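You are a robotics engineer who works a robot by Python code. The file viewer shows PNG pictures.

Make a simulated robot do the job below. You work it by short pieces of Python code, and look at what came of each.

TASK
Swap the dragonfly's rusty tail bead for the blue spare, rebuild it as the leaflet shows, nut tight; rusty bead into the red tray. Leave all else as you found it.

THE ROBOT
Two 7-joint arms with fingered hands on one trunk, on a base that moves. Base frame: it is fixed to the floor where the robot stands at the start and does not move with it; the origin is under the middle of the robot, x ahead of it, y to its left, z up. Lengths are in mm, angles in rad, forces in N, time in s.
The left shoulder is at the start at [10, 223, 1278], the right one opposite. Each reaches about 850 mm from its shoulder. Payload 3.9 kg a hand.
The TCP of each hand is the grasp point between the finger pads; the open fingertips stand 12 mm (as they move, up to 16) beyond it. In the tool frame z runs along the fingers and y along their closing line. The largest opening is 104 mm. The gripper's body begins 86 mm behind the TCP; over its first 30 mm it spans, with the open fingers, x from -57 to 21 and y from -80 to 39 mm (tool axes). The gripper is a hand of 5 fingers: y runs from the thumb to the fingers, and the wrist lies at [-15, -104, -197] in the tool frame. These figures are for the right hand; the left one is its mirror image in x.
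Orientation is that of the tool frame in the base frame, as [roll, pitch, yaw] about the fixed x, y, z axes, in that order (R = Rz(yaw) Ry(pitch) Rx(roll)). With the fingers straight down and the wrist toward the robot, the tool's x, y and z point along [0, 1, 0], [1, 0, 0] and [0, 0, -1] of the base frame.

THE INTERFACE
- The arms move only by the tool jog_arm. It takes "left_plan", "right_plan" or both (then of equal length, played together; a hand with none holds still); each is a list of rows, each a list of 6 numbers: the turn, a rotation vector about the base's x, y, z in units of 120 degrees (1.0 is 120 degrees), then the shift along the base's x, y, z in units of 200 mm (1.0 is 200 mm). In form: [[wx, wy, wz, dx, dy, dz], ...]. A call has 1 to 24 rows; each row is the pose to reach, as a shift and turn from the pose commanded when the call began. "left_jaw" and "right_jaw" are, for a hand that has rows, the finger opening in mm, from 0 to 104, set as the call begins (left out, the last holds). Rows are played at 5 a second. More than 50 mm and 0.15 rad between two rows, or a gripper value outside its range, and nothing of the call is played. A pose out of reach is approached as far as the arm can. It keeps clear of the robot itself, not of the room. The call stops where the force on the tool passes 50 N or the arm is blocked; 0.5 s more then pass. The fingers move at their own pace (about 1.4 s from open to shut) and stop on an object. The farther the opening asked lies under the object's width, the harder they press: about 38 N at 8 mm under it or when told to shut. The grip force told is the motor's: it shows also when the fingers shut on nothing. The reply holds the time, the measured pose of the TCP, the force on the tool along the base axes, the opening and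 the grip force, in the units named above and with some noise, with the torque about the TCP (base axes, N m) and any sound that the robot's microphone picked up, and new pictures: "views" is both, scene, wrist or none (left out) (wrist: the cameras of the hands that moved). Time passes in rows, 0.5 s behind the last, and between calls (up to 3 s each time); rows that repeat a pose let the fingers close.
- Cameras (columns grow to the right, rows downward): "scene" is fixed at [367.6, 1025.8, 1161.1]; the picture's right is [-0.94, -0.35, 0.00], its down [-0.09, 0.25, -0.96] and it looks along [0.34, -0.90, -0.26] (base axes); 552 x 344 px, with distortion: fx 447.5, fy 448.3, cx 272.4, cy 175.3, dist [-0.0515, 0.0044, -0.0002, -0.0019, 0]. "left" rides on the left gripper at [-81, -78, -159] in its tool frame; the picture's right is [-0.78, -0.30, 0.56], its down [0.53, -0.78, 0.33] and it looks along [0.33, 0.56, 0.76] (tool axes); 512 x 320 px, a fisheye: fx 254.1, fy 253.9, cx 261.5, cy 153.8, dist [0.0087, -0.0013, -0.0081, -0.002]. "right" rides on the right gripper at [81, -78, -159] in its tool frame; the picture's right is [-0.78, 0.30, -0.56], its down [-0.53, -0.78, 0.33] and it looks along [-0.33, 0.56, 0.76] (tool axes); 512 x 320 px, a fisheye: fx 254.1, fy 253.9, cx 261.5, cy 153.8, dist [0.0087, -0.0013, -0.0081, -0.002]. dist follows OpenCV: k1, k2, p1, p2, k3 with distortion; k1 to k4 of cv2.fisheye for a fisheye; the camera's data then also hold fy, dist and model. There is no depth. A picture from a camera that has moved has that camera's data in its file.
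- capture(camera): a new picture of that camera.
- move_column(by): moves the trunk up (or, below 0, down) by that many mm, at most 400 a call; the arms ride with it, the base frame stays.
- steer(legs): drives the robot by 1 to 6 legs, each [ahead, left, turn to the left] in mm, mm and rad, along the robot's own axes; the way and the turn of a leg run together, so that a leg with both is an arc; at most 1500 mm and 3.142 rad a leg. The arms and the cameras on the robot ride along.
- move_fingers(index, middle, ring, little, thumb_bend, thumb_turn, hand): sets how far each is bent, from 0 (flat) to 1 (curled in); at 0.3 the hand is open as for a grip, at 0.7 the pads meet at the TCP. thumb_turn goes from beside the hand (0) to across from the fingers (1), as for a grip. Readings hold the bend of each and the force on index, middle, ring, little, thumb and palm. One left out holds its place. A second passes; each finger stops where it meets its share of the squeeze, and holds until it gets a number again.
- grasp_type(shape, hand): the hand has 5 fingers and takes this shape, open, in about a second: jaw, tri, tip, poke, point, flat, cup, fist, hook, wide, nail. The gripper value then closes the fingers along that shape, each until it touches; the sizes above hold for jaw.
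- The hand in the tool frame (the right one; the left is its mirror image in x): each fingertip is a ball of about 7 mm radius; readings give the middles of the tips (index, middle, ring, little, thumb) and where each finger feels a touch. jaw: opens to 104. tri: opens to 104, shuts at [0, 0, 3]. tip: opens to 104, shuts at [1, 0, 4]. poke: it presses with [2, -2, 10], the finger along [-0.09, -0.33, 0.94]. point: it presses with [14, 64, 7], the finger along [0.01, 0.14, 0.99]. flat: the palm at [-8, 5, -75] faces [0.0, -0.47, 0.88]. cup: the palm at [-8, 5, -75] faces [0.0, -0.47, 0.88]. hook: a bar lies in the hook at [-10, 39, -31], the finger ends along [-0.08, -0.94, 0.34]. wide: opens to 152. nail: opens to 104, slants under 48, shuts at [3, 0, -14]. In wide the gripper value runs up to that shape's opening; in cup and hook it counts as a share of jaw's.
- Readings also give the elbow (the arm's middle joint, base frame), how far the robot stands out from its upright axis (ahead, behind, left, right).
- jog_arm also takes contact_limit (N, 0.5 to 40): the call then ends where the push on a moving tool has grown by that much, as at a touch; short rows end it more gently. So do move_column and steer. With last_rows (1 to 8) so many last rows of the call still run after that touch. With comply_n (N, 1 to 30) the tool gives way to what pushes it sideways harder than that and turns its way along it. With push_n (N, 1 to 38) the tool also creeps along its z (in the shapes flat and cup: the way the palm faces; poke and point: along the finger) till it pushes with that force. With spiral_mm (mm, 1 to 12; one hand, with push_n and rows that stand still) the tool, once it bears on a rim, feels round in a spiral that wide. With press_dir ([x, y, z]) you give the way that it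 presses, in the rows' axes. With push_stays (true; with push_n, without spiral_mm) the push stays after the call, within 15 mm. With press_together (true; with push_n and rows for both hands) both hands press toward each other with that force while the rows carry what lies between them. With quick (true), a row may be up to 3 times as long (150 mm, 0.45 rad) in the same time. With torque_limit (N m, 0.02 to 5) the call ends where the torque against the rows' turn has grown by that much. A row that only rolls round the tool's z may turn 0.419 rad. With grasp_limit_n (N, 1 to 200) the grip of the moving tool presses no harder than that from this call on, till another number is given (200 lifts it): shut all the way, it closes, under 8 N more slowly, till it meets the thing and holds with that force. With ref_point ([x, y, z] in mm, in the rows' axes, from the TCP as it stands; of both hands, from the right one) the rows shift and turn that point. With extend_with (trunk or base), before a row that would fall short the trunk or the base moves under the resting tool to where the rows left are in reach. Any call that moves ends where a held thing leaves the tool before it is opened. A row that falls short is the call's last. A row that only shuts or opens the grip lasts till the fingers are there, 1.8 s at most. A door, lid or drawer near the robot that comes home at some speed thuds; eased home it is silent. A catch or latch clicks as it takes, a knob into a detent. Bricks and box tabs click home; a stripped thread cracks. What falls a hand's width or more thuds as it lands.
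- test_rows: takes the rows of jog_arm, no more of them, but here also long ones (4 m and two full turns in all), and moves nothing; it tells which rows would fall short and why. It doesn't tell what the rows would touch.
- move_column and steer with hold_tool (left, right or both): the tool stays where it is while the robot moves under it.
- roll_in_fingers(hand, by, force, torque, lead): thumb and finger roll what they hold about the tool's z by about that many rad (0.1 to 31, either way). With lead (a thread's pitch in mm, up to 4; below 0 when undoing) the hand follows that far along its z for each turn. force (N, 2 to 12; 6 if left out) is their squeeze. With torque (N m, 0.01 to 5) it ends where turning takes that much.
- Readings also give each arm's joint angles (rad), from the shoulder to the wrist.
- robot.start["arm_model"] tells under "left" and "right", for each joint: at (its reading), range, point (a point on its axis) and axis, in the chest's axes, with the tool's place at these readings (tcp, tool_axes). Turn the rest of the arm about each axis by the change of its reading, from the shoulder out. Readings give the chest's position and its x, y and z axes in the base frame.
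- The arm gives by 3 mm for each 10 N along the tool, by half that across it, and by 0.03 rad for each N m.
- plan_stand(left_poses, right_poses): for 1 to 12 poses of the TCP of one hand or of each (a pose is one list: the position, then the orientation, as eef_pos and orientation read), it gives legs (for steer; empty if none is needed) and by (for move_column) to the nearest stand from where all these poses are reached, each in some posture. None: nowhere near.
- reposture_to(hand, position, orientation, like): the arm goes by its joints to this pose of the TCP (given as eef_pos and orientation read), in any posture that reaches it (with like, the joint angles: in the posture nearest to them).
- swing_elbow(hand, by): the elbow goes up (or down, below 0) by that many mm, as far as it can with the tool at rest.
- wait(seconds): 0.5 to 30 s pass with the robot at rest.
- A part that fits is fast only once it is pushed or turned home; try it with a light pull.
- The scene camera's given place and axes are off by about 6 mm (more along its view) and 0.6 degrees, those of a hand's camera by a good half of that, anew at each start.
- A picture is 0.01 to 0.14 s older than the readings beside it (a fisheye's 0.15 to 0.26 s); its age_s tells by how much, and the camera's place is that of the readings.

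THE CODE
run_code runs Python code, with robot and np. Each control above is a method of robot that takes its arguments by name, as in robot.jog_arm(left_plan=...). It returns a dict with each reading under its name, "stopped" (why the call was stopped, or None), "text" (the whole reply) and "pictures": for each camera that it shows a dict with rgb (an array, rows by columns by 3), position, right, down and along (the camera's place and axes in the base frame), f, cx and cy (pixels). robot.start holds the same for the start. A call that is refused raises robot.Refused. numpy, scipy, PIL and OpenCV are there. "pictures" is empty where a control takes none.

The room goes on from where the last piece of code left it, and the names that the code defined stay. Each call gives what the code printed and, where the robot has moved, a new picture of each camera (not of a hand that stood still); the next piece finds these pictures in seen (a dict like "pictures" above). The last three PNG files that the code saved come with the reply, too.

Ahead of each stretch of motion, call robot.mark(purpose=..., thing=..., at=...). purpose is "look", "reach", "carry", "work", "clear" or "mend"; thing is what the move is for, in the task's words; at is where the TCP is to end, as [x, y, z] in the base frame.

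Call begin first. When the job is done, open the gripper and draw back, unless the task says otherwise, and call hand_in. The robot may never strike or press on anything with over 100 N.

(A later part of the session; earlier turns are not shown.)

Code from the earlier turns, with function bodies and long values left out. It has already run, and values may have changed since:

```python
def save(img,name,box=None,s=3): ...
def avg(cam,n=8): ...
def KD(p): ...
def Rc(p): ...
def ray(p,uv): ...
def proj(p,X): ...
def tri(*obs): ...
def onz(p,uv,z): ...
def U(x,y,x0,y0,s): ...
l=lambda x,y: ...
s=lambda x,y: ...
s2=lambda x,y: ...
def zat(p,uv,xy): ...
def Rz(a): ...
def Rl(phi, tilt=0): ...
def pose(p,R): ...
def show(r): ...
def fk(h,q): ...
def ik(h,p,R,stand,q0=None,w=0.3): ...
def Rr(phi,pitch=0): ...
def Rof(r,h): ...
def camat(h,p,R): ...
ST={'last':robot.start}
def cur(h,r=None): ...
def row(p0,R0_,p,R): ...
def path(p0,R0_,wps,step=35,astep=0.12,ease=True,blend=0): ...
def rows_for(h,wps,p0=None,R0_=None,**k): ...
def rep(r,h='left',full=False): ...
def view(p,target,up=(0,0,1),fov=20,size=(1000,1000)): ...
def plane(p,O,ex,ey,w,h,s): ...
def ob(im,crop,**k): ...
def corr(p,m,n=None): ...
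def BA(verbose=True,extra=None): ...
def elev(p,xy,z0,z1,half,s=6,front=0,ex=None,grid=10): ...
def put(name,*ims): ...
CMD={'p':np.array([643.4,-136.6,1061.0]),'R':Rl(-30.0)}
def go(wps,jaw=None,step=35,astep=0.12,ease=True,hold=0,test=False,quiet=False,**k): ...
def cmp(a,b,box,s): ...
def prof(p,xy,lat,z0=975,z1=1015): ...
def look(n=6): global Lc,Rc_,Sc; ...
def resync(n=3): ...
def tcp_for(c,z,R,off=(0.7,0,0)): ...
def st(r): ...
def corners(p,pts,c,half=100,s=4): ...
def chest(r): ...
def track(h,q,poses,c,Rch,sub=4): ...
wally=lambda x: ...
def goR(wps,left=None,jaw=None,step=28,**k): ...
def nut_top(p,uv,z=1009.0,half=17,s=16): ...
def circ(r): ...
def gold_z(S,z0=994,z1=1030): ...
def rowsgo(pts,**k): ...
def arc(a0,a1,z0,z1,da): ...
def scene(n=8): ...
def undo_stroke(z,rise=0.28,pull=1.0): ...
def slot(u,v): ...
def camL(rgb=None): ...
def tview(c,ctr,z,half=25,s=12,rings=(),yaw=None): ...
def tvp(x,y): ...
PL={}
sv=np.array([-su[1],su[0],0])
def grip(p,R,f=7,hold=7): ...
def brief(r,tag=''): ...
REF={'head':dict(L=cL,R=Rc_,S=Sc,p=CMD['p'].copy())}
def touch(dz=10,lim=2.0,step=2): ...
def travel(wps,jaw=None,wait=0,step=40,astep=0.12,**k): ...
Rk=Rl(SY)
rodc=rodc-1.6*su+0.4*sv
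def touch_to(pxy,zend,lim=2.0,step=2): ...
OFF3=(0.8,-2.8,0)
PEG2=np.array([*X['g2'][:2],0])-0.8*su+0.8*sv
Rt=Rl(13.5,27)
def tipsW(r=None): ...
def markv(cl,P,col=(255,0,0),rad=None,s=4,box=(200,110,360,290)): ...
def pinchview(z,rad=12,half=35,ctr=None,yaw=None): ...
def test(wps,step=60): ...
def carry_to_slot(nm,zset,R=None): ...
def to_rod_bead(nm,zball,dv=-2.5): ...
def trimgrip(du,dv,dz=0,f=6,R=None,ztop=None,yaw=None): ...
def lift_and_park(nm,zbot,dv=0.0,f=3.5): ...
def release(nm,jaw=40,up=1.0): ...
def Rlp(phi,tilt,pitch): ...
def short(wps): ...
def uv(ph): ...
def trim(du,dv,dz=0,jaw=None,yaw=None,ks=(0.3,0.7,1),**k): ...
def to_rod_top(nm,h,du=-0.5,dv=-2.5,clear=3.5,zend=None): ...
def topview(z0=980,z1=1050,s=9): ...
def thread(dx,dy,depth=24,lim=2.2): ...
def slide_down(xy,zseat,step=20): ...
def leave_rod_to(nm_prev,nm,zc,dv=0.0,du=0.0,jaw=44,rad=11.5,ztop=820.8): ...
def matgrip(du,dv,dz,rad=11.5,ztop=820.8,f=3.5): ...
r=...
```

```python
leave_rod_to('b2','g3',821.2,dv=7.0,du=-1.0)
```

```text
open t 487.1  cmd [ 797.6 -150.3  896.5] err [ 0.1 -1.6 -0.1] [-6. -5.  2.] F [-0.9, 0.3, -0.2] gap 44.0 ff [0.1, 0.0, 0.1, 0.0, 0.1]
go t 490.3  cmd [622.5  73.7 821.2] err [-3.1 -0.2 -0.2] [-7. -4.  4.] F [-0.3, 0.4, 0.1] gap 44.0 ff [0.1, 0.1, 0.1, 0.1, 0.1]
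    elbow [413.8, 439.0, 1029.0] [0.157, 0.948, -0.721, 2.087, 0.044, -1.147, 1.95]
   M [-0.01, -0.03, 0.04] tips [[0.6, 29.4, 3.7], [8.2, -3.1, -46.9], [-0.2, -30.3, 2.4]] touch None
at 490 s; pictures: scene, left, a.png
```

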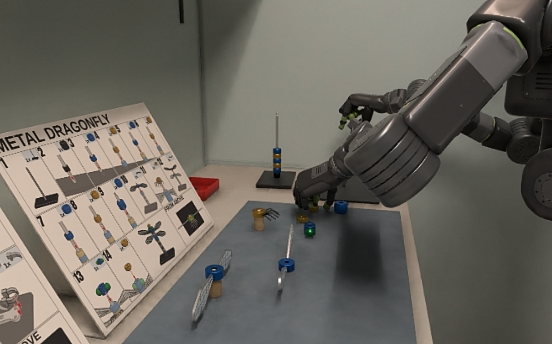

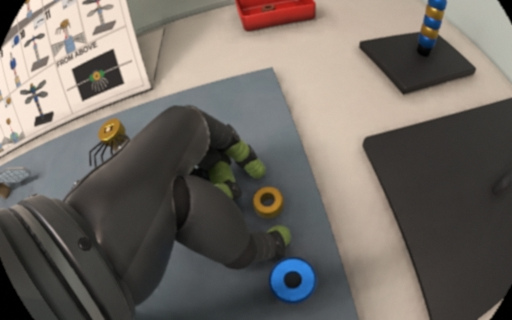

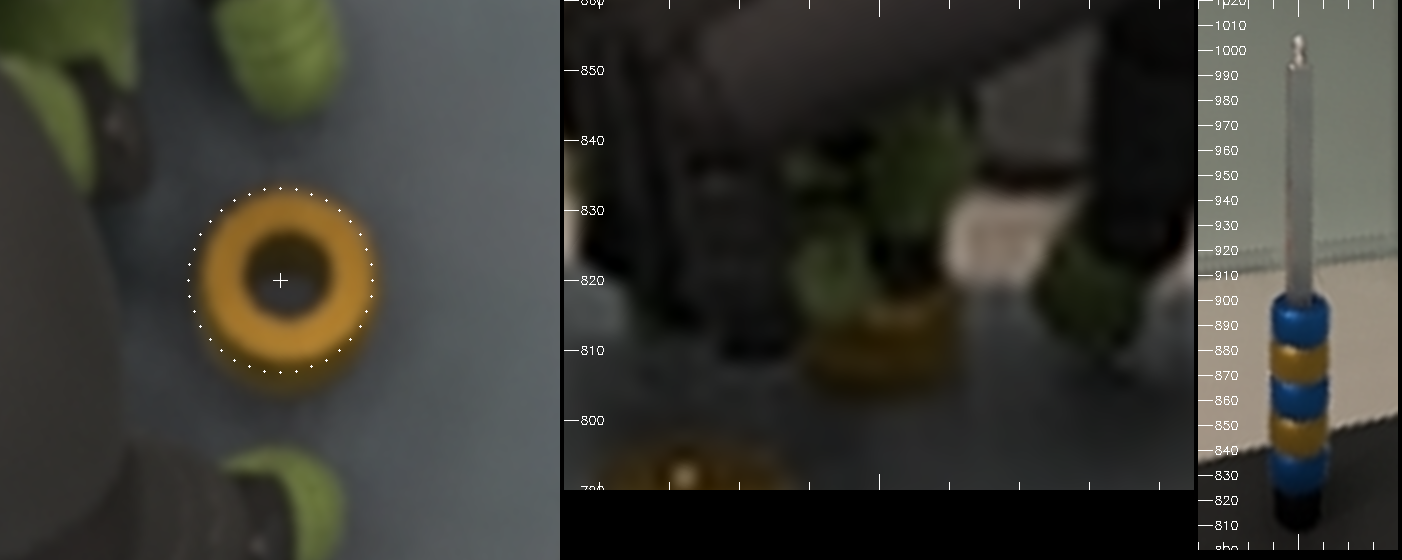

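```python
matgrip(0,0,-0.6)
```

```text
grip t 492.5  cmd [622.5  73.7 820.6] err [-3.1 -0.1  0.7] [-7. -4.  4.] F [-0.4, 0.7, 0.9] gap 16.7 ff [3.5, 0.0, 0.0, 0.0, 3.7]
   M [0.03, -0.01, 0.03] tips [[-1.5, 15.2, 5.1], [8.4, -2.6, -53.4], [0.3, -19.5, 2.9]] touch [[-1.1, 9.8, 5.2], None, None, None, [-0.9, -13.3, 3.5]]
at 493 s; pictures: scene, left, a.png
```

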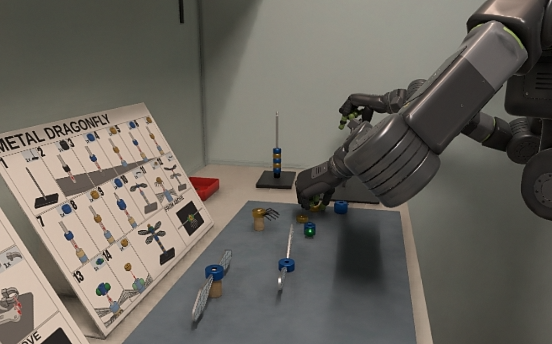

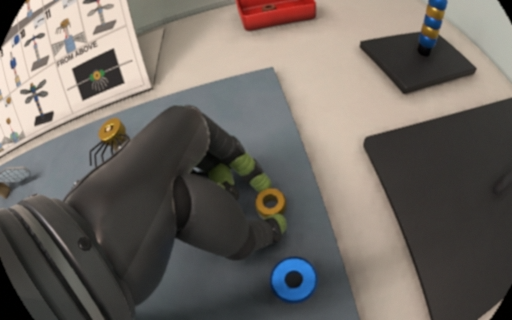

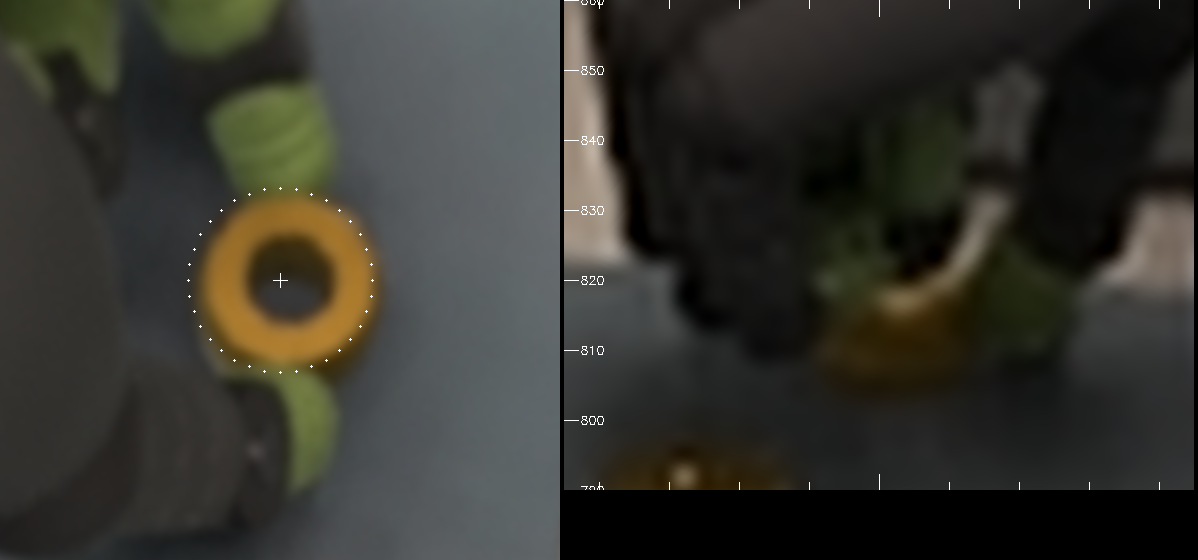

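```python
to_rod_top('g3',14.8,du=1.8,dv=2.3,clear=0,zend=913)
```

```text
go t 496.5  cmd [ 797.  -147.7 1024. ] err [-0.7 -1.7  0.6] [-8. -3.  3.] F [-0.2, -0.2, -0.3] gap 16.5 ff [3.3, 0.1, 0.0, 0.1, 3.6]
    elbow [538.7, 182.0, 1089.2] [1.075, 0.346, -0.77, 1.319, 0.339, -1.412, 1.491]
   M [-0.04, 0.01, 0.0] tips [[-0.4, 14.1, 5.9], [8.4, -2.6, -53.4], [0.3, -19.5, 2.9]] touch [[-1.5, 10.4, 4.5], None, None, None, [-0.8, -13.3, 2.8]]
at 497 s; pictures: scene, left, a.png
```

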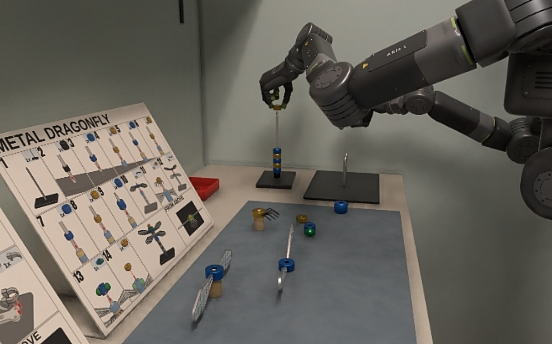

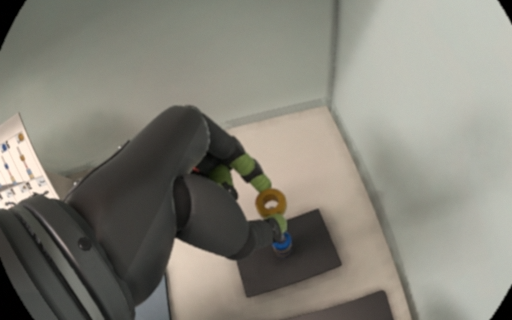

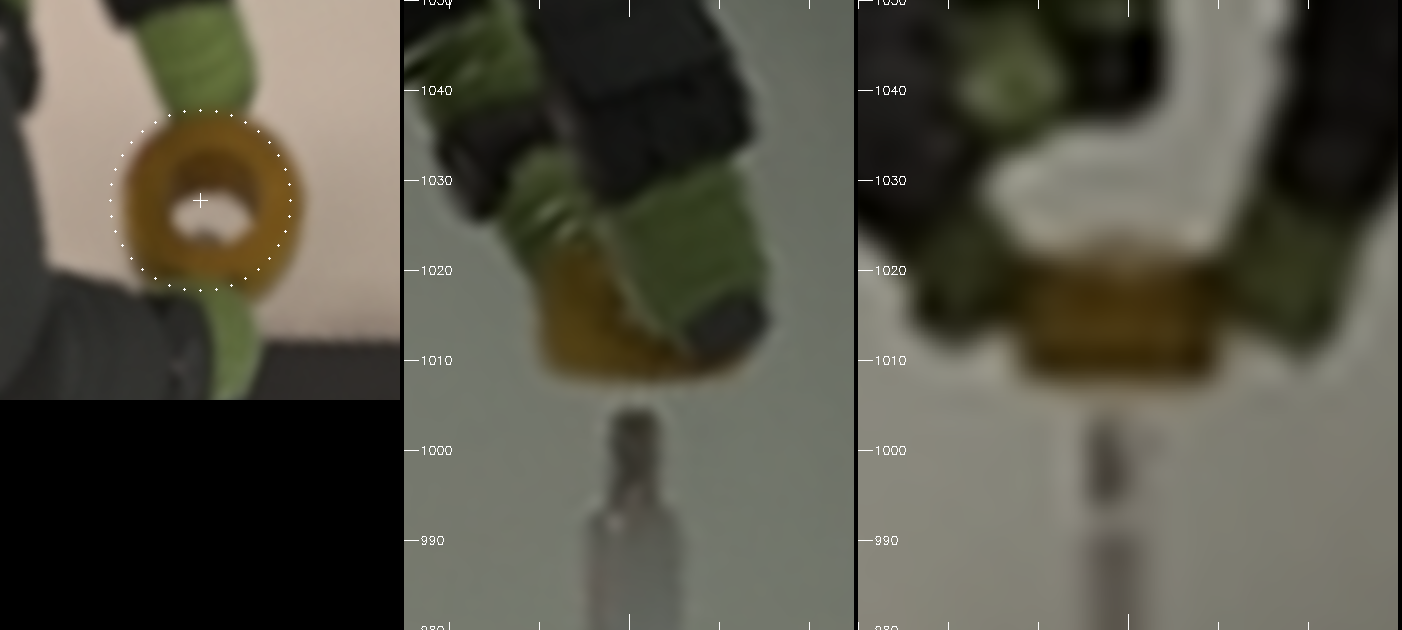

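```python
r=thread(0.7,0.5,depth=22)
if not r['stopped'] and r['left_finger forces'][0]>2:
    r=slide_down((797.4,-147.7),912.2)
```

```text
thread t 498.7  cmd [ 797.7 -147.2 1003.1] err [-1.4 -1.2 -0.1] [-8. -5.  3.] F [0.0, -0.4, 0.5] gap 16.5 ff [3.4, 0.1, 0.0, 0.0, 3.6]
   M [0.02, -0.03, -0.01] tips [[-0.4, 14.1, 5.9], [8.4, -2.6, -53.4], [0.3, -19.5, 2.9]] touch [[-1.5, 9.1, 4.5], None, None, None, [-0.8, -14.0, 3.0]]
go t 500.2  cmd [ 797.4 -147.7  917.2] err [-1.6  0.5  0.4] [-8. -3.  1.] F [-0.5, 0.3, 0.4] gap 16.5 ff [3.4, 0.0, 0.0, 0.1, 3.5]
    elbow [518.5, 188.8, 1047.0] [0.93, 0.335, -0.82, 1.22, 0.248, -1.197, 1.559]
   M [0.01, 0.03, -0.01] tips [[-0.4, 14.1, 5.9], [8.4, -2.6, -53.4], [-0.3, -19.5, 3.1]] touch [[-1.3, 9.9, 4.4], None, None, None, [-1.0, -13.6, 3.5]]
touch t 501.6 stopped in row 4 (left hand): the force on the tool changed by as much as was asked; the commanded pose now lies on the row's line, as far along as the tool got cmd [ 797.4 -147.7  914.1] err [0. 0. 0.] [0. 0. 0.] F [1.1, -0.1, 1.2] gap 15.8 ff [3.3, 0.0, 0.0, 0.0, 3.0]
    meas [796.5, -148.7, 914.3]
   M [-0.01, -0.02, 0.03] tips [[-0.9, 13.2, 4.3], [8.4, -2.6, -53.4], [0.4, -19.5, 2.8]] touch [[-1.9, 9.6, 5.1], None, None, None, [-0.4, -13.6, 2.9]]
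at 502 s; pictures: scene, left, a.png
```

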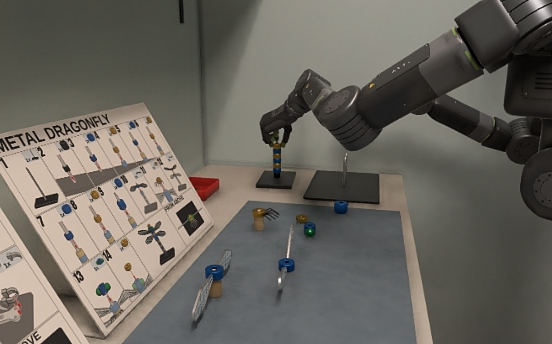

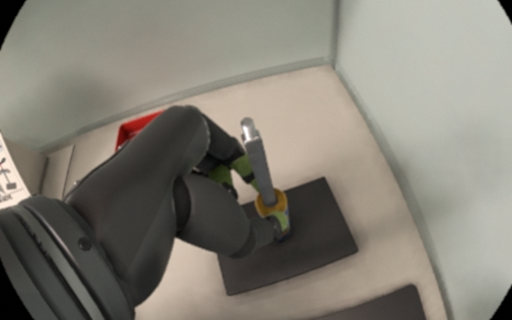

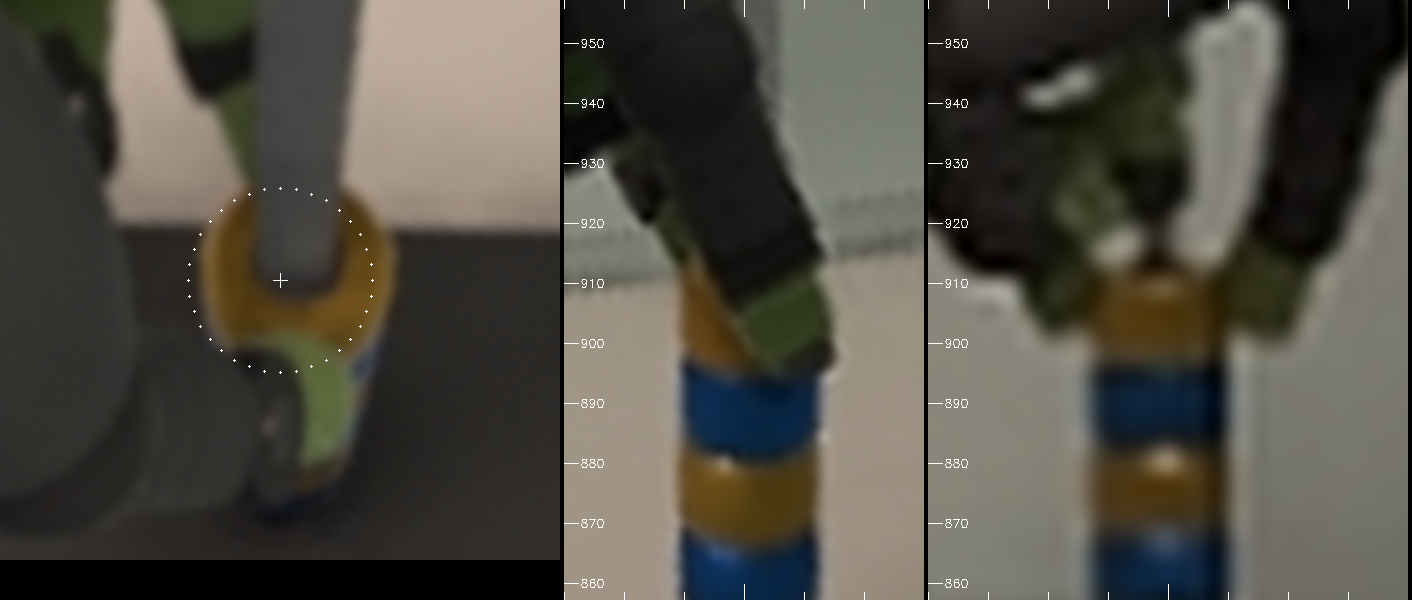

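```python
leave_rod_to('g3','thorax',825.0,dv=2.8,du=0.5,jaw=52,rad=15,ztop=830.8)
```

```text
open t 503.1  cmd [ 797.4 -147.7  914.1] err [-1.1 -0.5 -0. ] [-8. -3.  3.] F [0.2, 0.0, 0.4] gap 50.6 ff [0.1, 0.1, 0.0, 0.0, 0.0]
go t 507.1  cmd [560.7  60.1 825. ] err [-0.2 -0.   0.9] [-8. -3.  4.] F [0.3, 0.3, -1.1] gap 50.9 ff [0.1, 0.1, 0.0, 0.1, 0.0]
    elbow [403.2, 435.1, 1014.6] [0.108, 0.908, -0.808, 2.227, -0.094, -1.297, 2.026]
   M [-0.02, -0.01, -0.01] tips [[0.5, 32.6, 3.5], [8.8, -3.6, -46.6], [0.2, -35.2, 2.8]] touch None
at 507 s; pictures: scene, left, a.png
```

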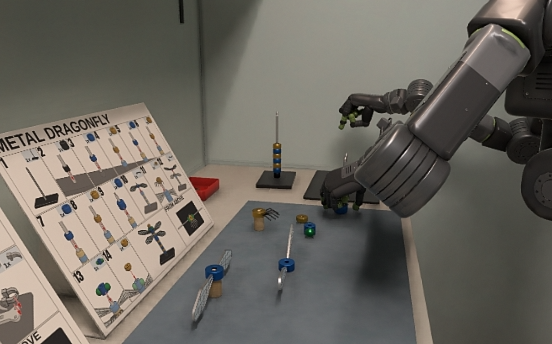

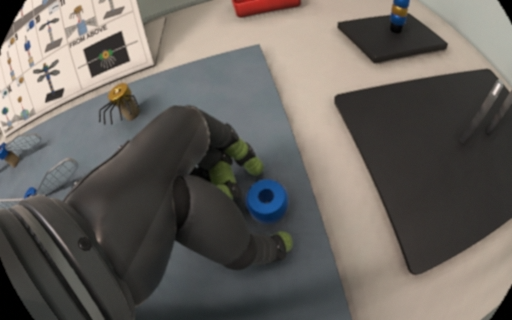

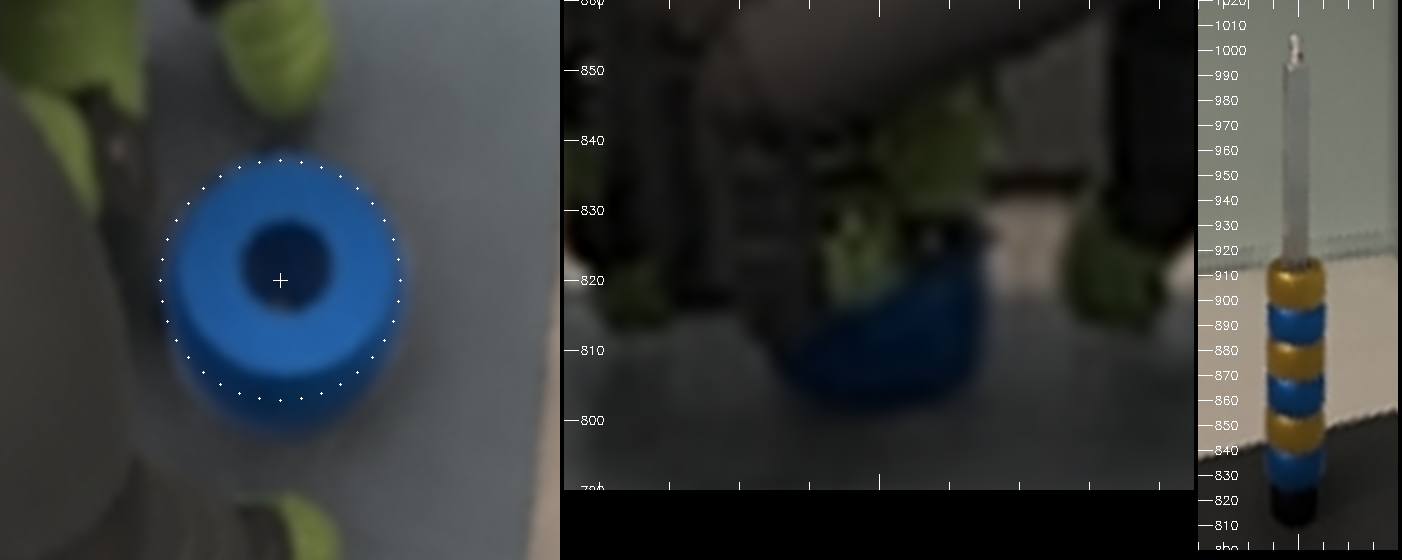

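```python
matgrip(0.7,0,0,rad=15,ztop=830.8,f=4.5)
```

```text
grip t 509.3  cmd [561.4  60.3 825. ] err [-0.8 -0.3  0.8] [-8. -3.  4.] F [0.2, 0.1, -0.2] gap 23.8 ff [4.1, 0.0, 0.1, 0.1, 4.3]
   M [0.01, -0.01, -0.01] tips [[0.6, 18.4, 3.8], [9.0, -3.4, -55.8], [0.6, -24.3, 3.2]] touch [[0.9, 12.6, 4.3], None, None, None, [-0.7, -18.1, 4.0]]
at 509 s; pictures: scene, left, a.png
```

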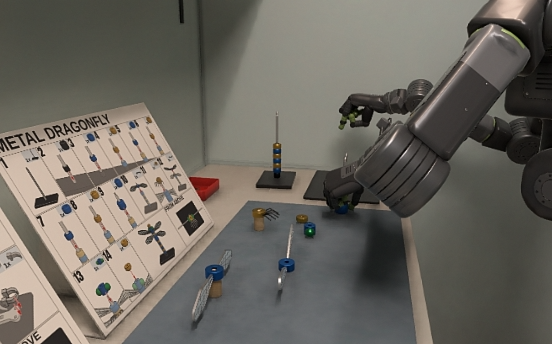

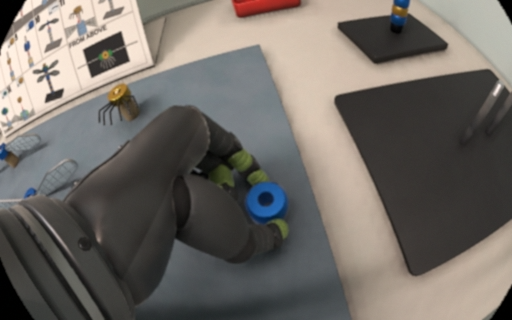

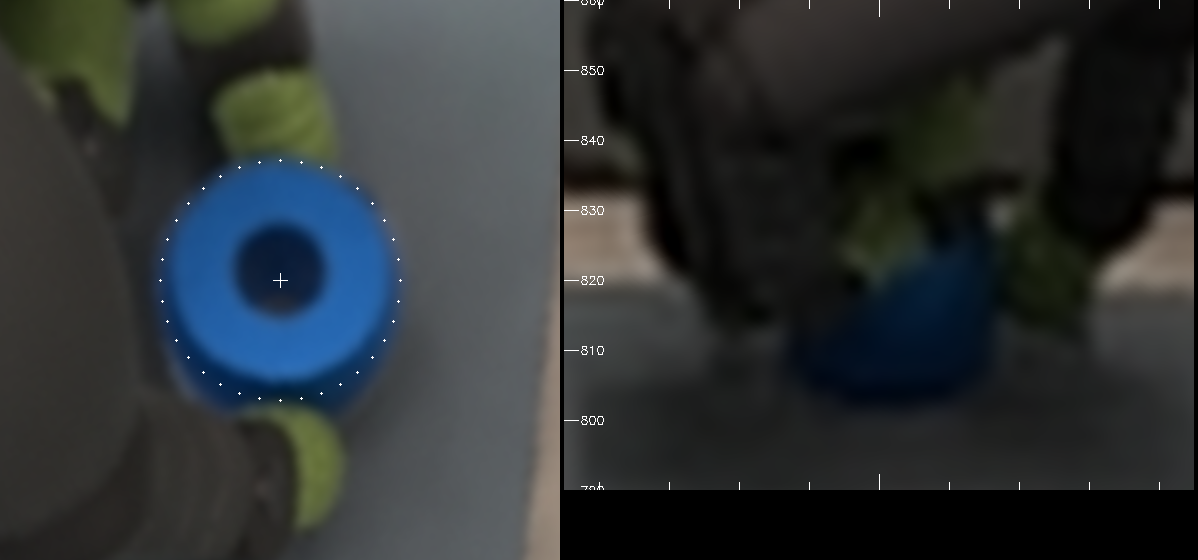

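```python
to_rod_top('thorax',19.0,du=2.9,dv=0.0,clear=0.5,zend=931.5)
```

```text
go t 513.7  cmd [ 798.6 -149.7 1028.7] err [-1.2 -0.9  0.7] [-7. -1.  4.] F [0.2, 1.0, -0.5] gap 23.8 ff [3.9, 0.1, 0.0, 0.0, 4.1]
    elbow [541.3, 179.3, 1093.8] [1.093, 0.346, -0.777, 1.309, 0.347, -1.414, 1.491]
   M [0.04, 0.02, -0.02] tips [[0.6, 18.4, 3.8], [9.0, -3.4, -55.8], [0.6, -24.3, 3.2]] touch [[1.3, 12.5, 4.0], None, None, None, [-1.3, -18.1, 4.5]]
at 514 s; pictures: scene, left, a.png
```

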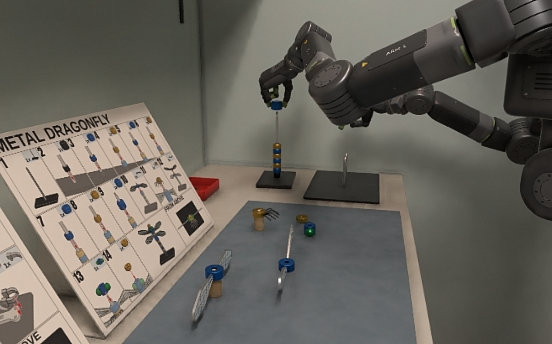

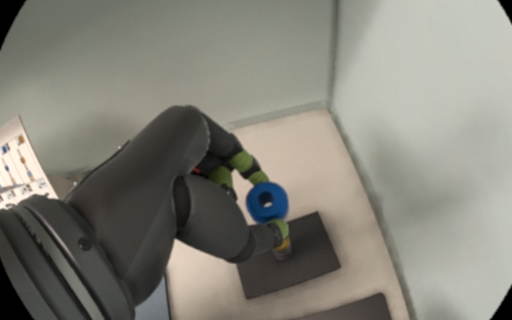

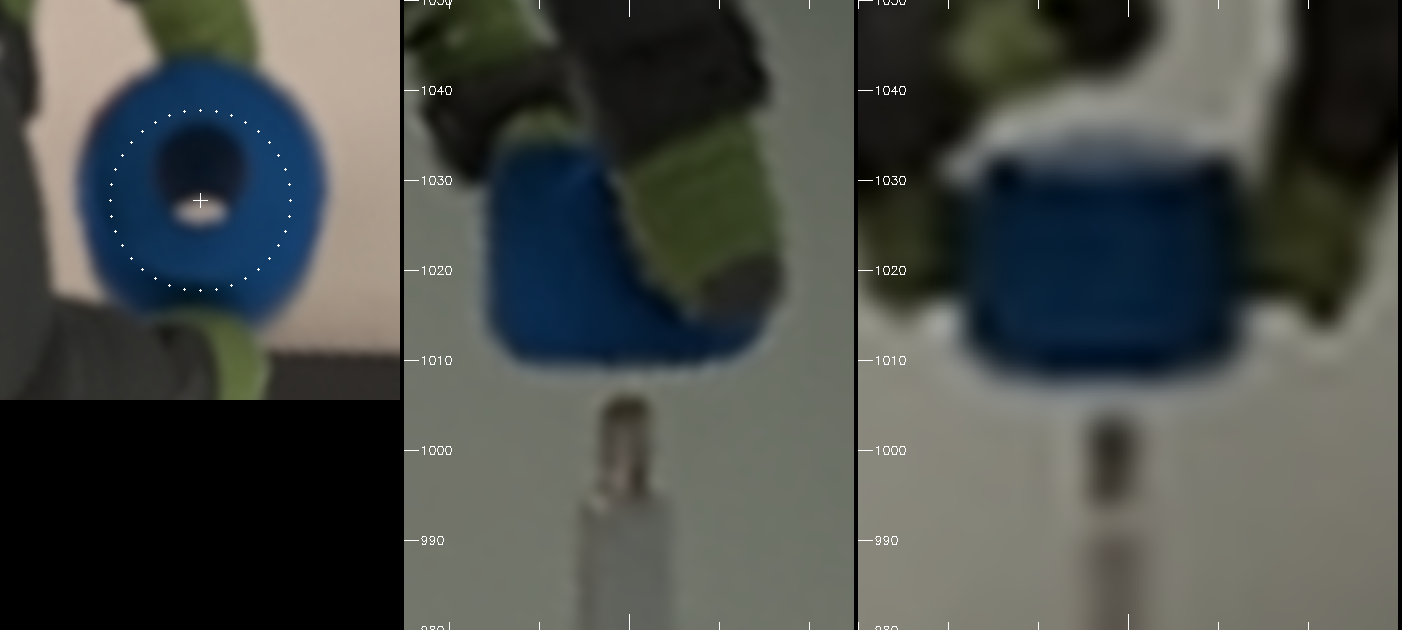

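```python
r=thread(-0.6,0.0,depth=24,lim=2.5)
if not r['stopped'] and r['left_finger forces'][0]>2:
    r=slide_down((797.8,-149.9),931.5,step=17)
```

```text
thread t 516.1  cmd [ 798.  -149.7 1004.9] err [-0.4 -0.4 -0.1] [-9. -6.  5.] F [0.5, 0.1, -0.8] gap 23.8 ff [4.0, 0.0, 0.0, 0.1, 4.1]
   M [-0.01, 0.0, 0.0] tips [[0.6, 18.4, 3.8], [9.0, -3.4, -55.8], [0.6, -24.3, 3.2]] touch [[1.0, 13.2, 4.3], None, None, None, [-0.5, -18.3, 3.4]]
go t 517.7  cmd [ 797.8 -149.9  936.5] err [-1.8 -1.7 -0.5] [-6. -2.  3.] F [-0.2, 0.6, -0.6] gap 23.8 ff [4.0, 0.0, 0.0, 0.0, 4.1]
    elbow [522.6, 184.8, 1052.0] [0.953, 0.325, -0.799, 1.232, 0.253, -1.236, 1.538]
   M [-0.01, -0.02, 0.02] tips [[0.6, 18.4, 3.8], [9.0, -3.4, -55.8], [0.6, -24.3, 3.2]] touch [[1.4, 13.6, 3.7], None, None, None, [-1.3, -17.7, 4.3]]
touch t 519.3 stopped in row 5 (left hand): the force on the tool changed by as much as was asked; the commanded pose now lies on the row's line, as far along as the tool got cmd [ 797.8 -149.9  931.7] err [0. 0. 0.] [0. 0. 0.] F [-0.7, -0.5, 1.4] gap 23.8 ff [4.3, 0.0, 0.1, 0.0, 4.3]
    meas [796.8, -150.4, 931.4]
   M [-0.02, -0.02, 0.0] tips [[0.6, 18.4, 3.8], [9.0, -3.4, -55.8], [0.6, -24.3, 3.2]] touch [[1.2, 12.5, 3.9], None, None, None, [-0.6, -17.6, 2.8]]
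at 519 s; pictures: scene, left, a.png
```

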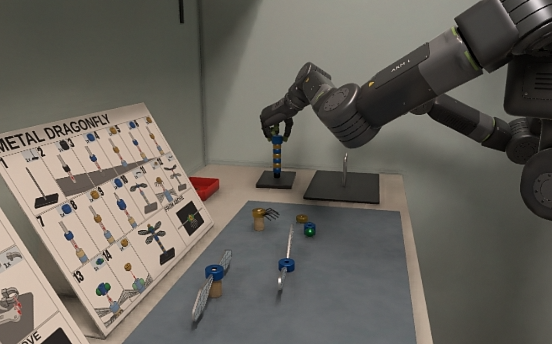

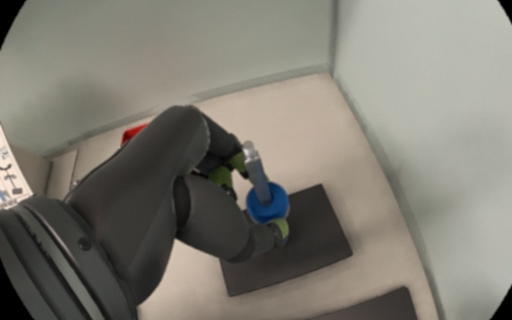

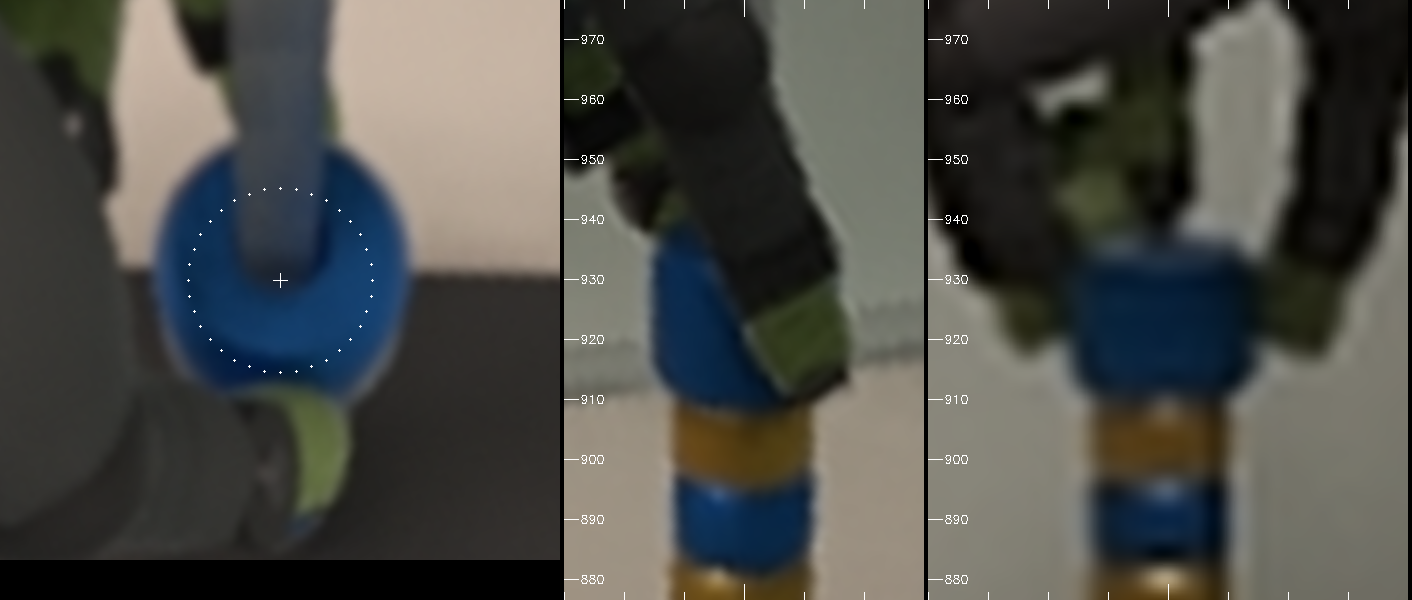

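```python
cl=camL(ST['Lraw']['rgb'])
a=tview(cl,rodc,813,95,4)
p0=CMD['p'].copy()
robot.mark(purpose='clear',thing='thorax bead',at=[float(x) for x in p0+60*sv])
r=rowsgo([(p0,Rt)],left_jaw=52);brief(r,'open')
q=PL['lw']['p'].copy()
robot.mark(purpose='reach',thing='lower wings',at=[float(x) for x in q])
r=travel([(p0+18*sv+[0,0,1],Rt,14),(p0+60*sv+[0,0,6],Rt,30),(q+[25,-110,85],Rl(13.5,5),46),(q+[3,-15,62],Rk,34),(q+[0,0,45],Rk,16)])
r=robot.grasp_type(shape='tri',hand='left');ST['last']=r;print(r['left_fingertips'],r['left_finger_gap'])
look(6)
cl=camL(ST['Lraw']['rgb'])
put('a.png',a,tview(cl,q+Rk@OFF3,851.2,60,6,rings=(12.5,)))
print(q,q+Rk@OFF3)
```

```text
open t 521.0  cmd [ 797.8 -149.9  931.7] err [-1.1 -0.2 -0.7] [-7. -0.  3.] F [-0.3, -0.2, -0.7] gap 52.3 ff [0.0, 0.0, 0.1, 0.0, 0.0]
go t 525.6  cmd [664.7 488.7 894.5] err [-1.5 -0.3 -1. ] [-5. -6. -1.] F [-0.2, 0.2, 0.0] gap 52.3 ff [0.0, 0.0, 0.0, 0.0, 0.0]
    elbow [377.7, 518.5, 1329.1] [0.332, 1.963, -1.26, 1.841, 0.428, -0.339, 1.876]
[[-8.2, 58.9, 2.9], [9.1, 56.2, 3.7], [24.8, -6.6, -55.7], [36.4, -7.4, -61.7], [-0.2, -58.8, 2.0]] 102.5
[664.7 488.7 849.5] [661.8 488.8 849.5]
at 527 s; pictures: scene, left, a.png
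```

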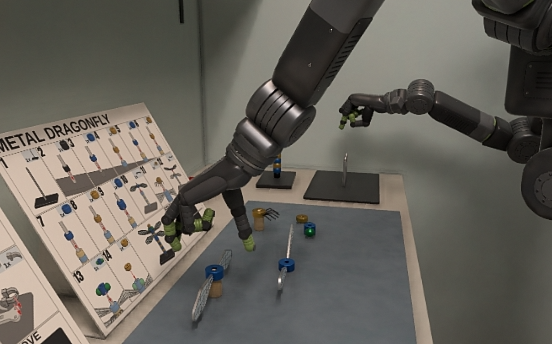

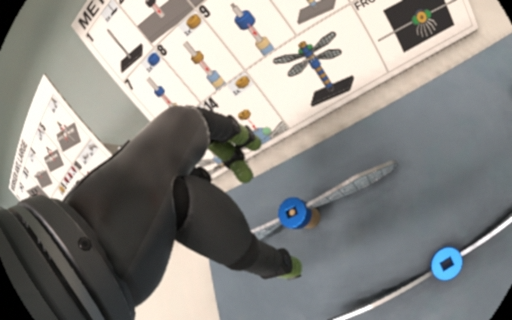

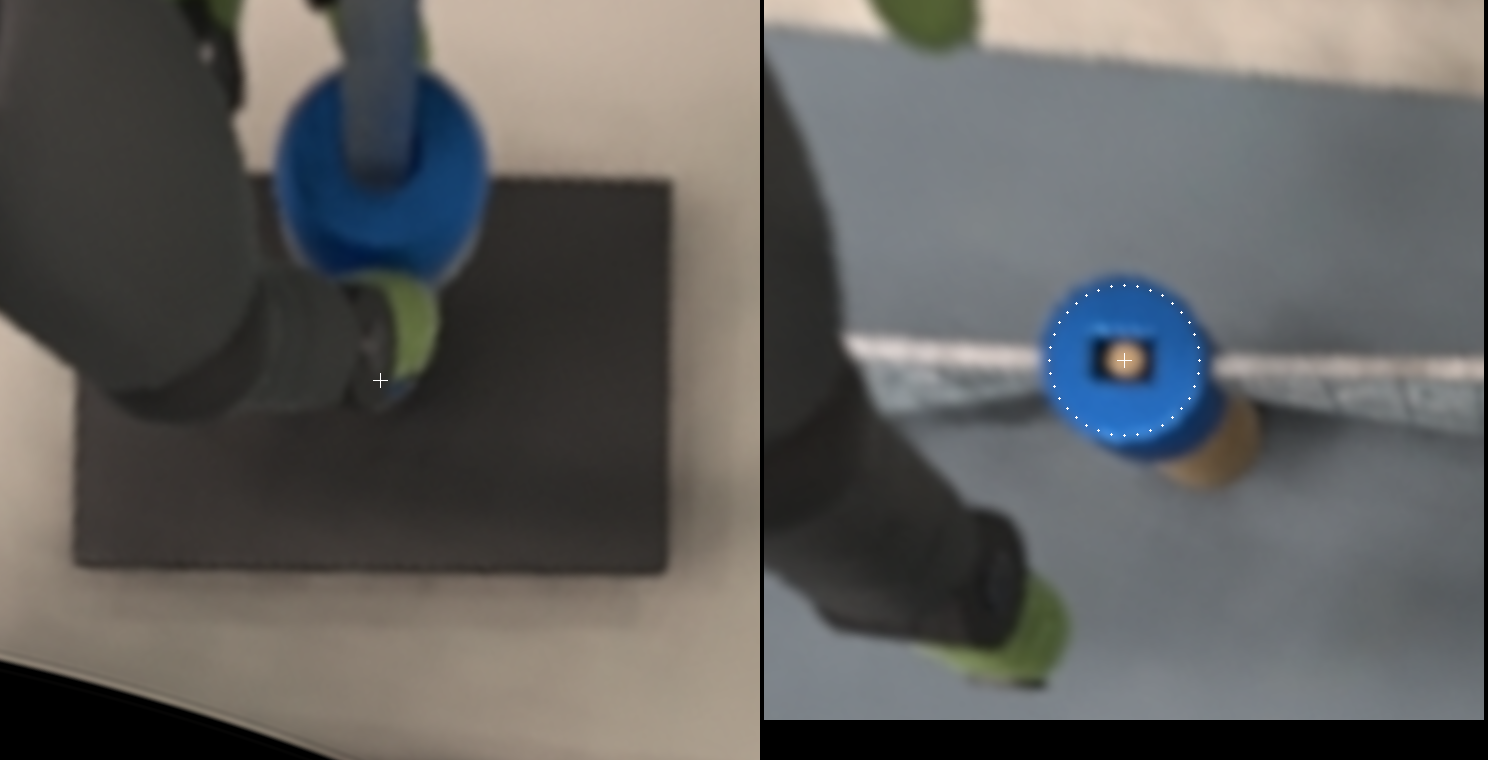

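```python
r=travel([(q+[0,0,14],Rk,14),(q+[0,0,0.5],Rk,6)],jaw=41,wait=2);st(r)
look(6)
cl=camL(ST['Lraw']['rgb'])
put('a.png',tview(cl,CMD['p']+Rk@OFF3,851.2,40,8,rings=(14,)),elev(Sc,PEG2[:2],800,880,40,7))
```

```text
go t 529.7  cmd [664.7 488.7 850. ] err [-1.1 -0.9 -2. ] [-5. -6. -1.] F [0.7, 0.2, 0.2] gap 40.3 ff [0.0, 0.0, 0.1, 0.0, 0.0]
    elbow [384.4, 527.0, 1296.6] [0.421, 1.845, -1.374, 1.77, 0.293, -0.37, 1.953]
   M [-0.03, -0.01, 0.01] tips [[-8.4, 28.8, 4.3], [9.5, 28.3, 3.1], [0.1, -28.1, 3.5]] touch None
at 530 s; pictures: scene, left, a.png
```

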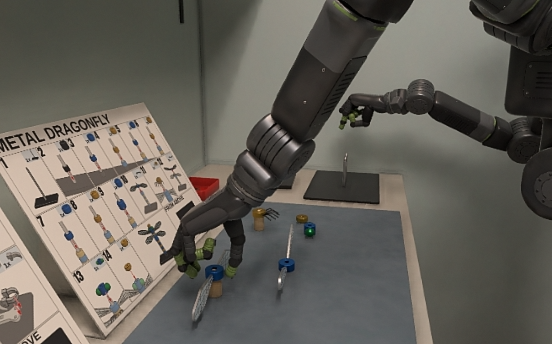

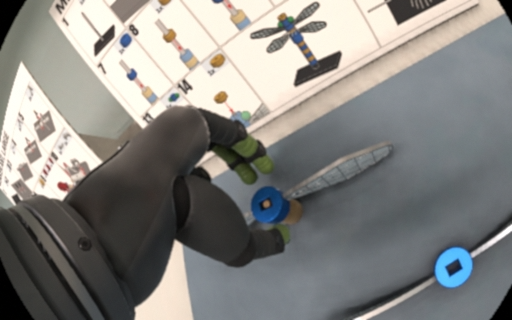

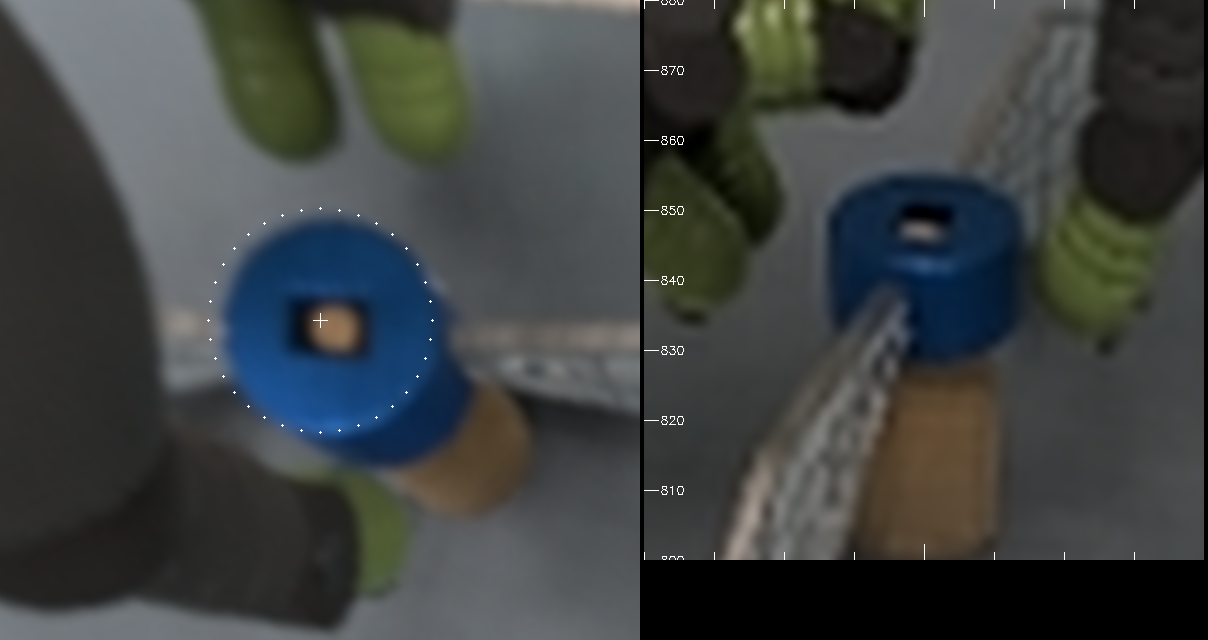

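```python
r=grip(CMD['p'],Rk,f=7,hold=5);print(circ(r))
look(6)
cl=camL(ST['Lraw']['rgb'])
put('a.png',tview(cl,CMD['p']+Rk@OFF3,851.2,40,8,rings=(14,)),elev(Sc,PEG2[:2],800,880,40,7))
```

```text
grip t 531.9  cmd [664.7 488.7 850. ] err [-0.9 -1.  -1.6] [-5. -6. -1.] F [-0.8, -0.1, -0.3] gap 18.7 ff [3.5, 2.1, 0.0, 0.0, 5.3]
   M [0.0, 0.0, -0.01] tips [[-8.7, 13.8, 4.1], [8.8, 13.6, 4.1], [-0.4, -22.9, 3.1]] touch [[-7.3, 8.1, 3.6], [6.6, 8.9, 4.2], None, None, [1.3, -17.1, 3.9]]
(array([-0.1, -3.6]), np.float64(19.347382266850232), array([116.2,  62.5, -90.7]))
at 532 s; pictures: scene, left, a.png
```

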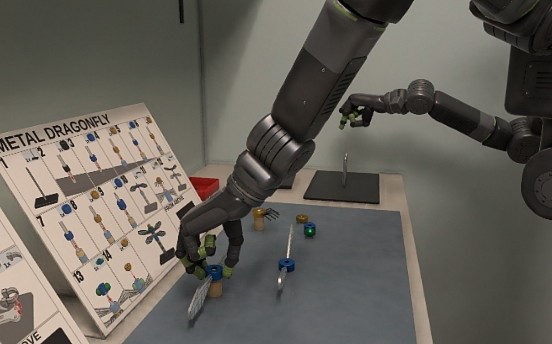

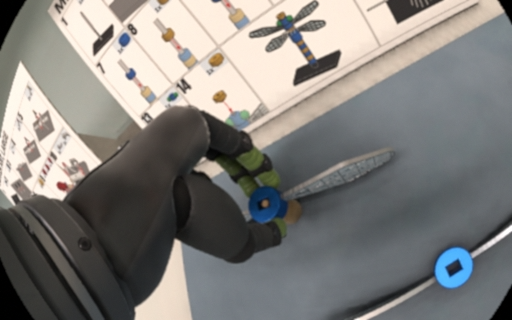

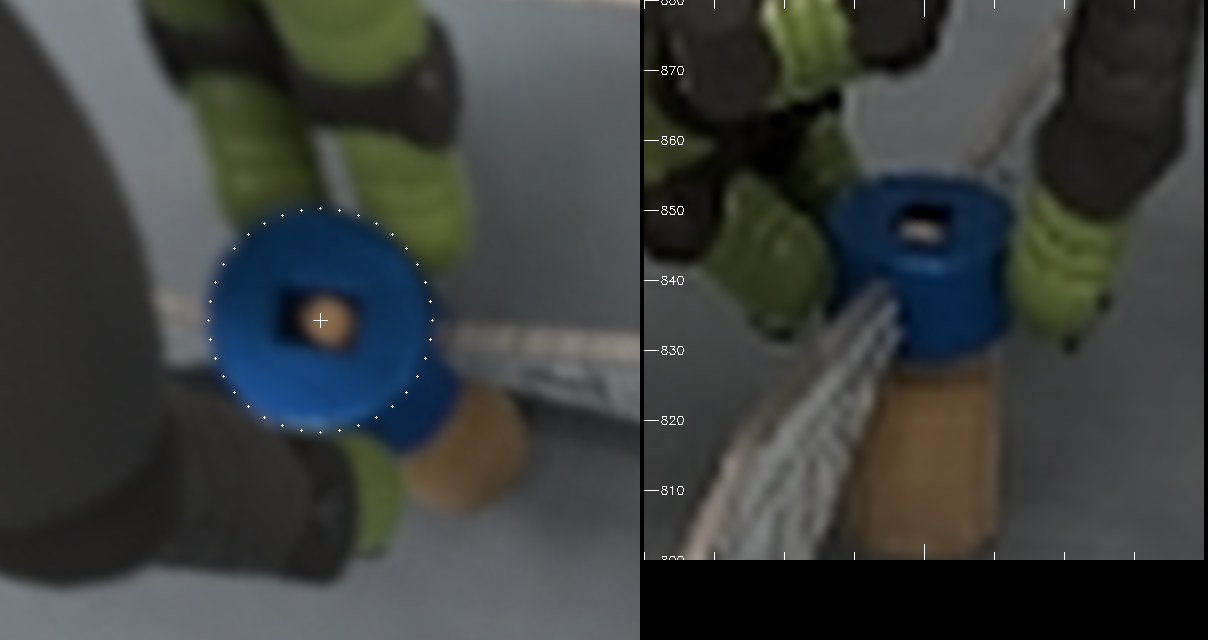

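```python
for k,v in REF.items():
    print(k,type(v),[type(x).__name__+(str(list(x.keys())[:6]) if isinstance(x,dict) else str(getattr(x,'shape',''))) for x in (v if isinstance(v,(tuple,list)) else v.values())], list(v.keys()) if isinstance(v,dict) else '')
```

```text
head <class 'dict'> ["dict['position', 'right', 'down', 'along', 'f', 'cx']", "dict['position', 'right', 'down', 'along', 'f', 'cx']", "dict['position', 'right', 'down', 'along', 'f', 'cx']", 'ndarray(3,)'] ['L', 'R', 'S', 'p']
uw <class 'dict'> ["dict['position', 'right', 'down', 'along', 'f', 'cx']", "dict['position', 'right', 'down', 'along', 'f', 'cx']", "dict['position', 'right', 'down', 'along', 'f', 'cx']", 'ndarray(3,)'] ['L', 'R', 'S', 'p']
legs <class 'dict'> ["dict['position', 'right', 'down', 'along', 'f', 'cx']", "dict['position', 'right', 'down', 'along', 'f', 'cx']", "dict['position', 'right', 'down', 'along', 'f', 'cx']", 'ndarray(3,)'] ['L', 'R', 'S', 'p']
lw <class 'dict'> ["dict['position', 'right', 'down', 'along', 'f', 'cx']", "dict['position', 'right', 'down', 'along', 'f', 'cx']", "dict['position', 'right', 'down', 'along', 'f', 'cx']", 'ndarray(3,)'] ['L', 'R', 'S', 'p']
lw_peg <class 'tuple'> ["dict['position', 'right', 'down', 'along', 'f', 'cx']", 'ndarray(344, 552, 3)', "dict['stopped', 'text', 'time_s', 'left_eef_pos', 'left_orientation', 'left_ft_force']"] 
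thorax <class 'tuple'> ["dict['position', 'right', 'down', 'along', 'f', 'cx']", "dict['position', 'right', 'down', 'along', 'f', 'cx']", 'ndarray(344, 552, 3)', 'ndarray(3,)']
at 532 s; pictures: none, as the robot has not moved
```

```python
def toolview(rgb,zt,half=60,s=5,ctr=(0,-3)):
    # view in the tool frame at height zt above the TCP (hand upright): up = tool +y, left = tool +x
    p,R=CMD['p'].copy(),CMD['R'].copy()
    CMD['p']=np.zeros(3);CMD['R']=Rl(0)
    c=camL(rgb);CMD['p'],CMD['R']=p,R
    return tview(c,(ctr[1],ctr[0]),zt,half,s,yaw=0)
print(REF['lw']['p'])
now=ST['Lraw']['rgb'];ref=REF['lw']['L']['rgb']
a=toolview(ref,-20,130,3);b=toolview(now,-20,130,3)
put('a.png',a[250:600],b[250:600])
put('b.png',toolview(ref,2,20,16),toolview(now,2,20,16))
put('c.png',REF['lw']['R']['rgb'],REF['lw']['S']['rgb'])
```

```text
[ 799.4 -150.7 1033.3]
at 532 s; pictures: a.png, b.png, c.png
```

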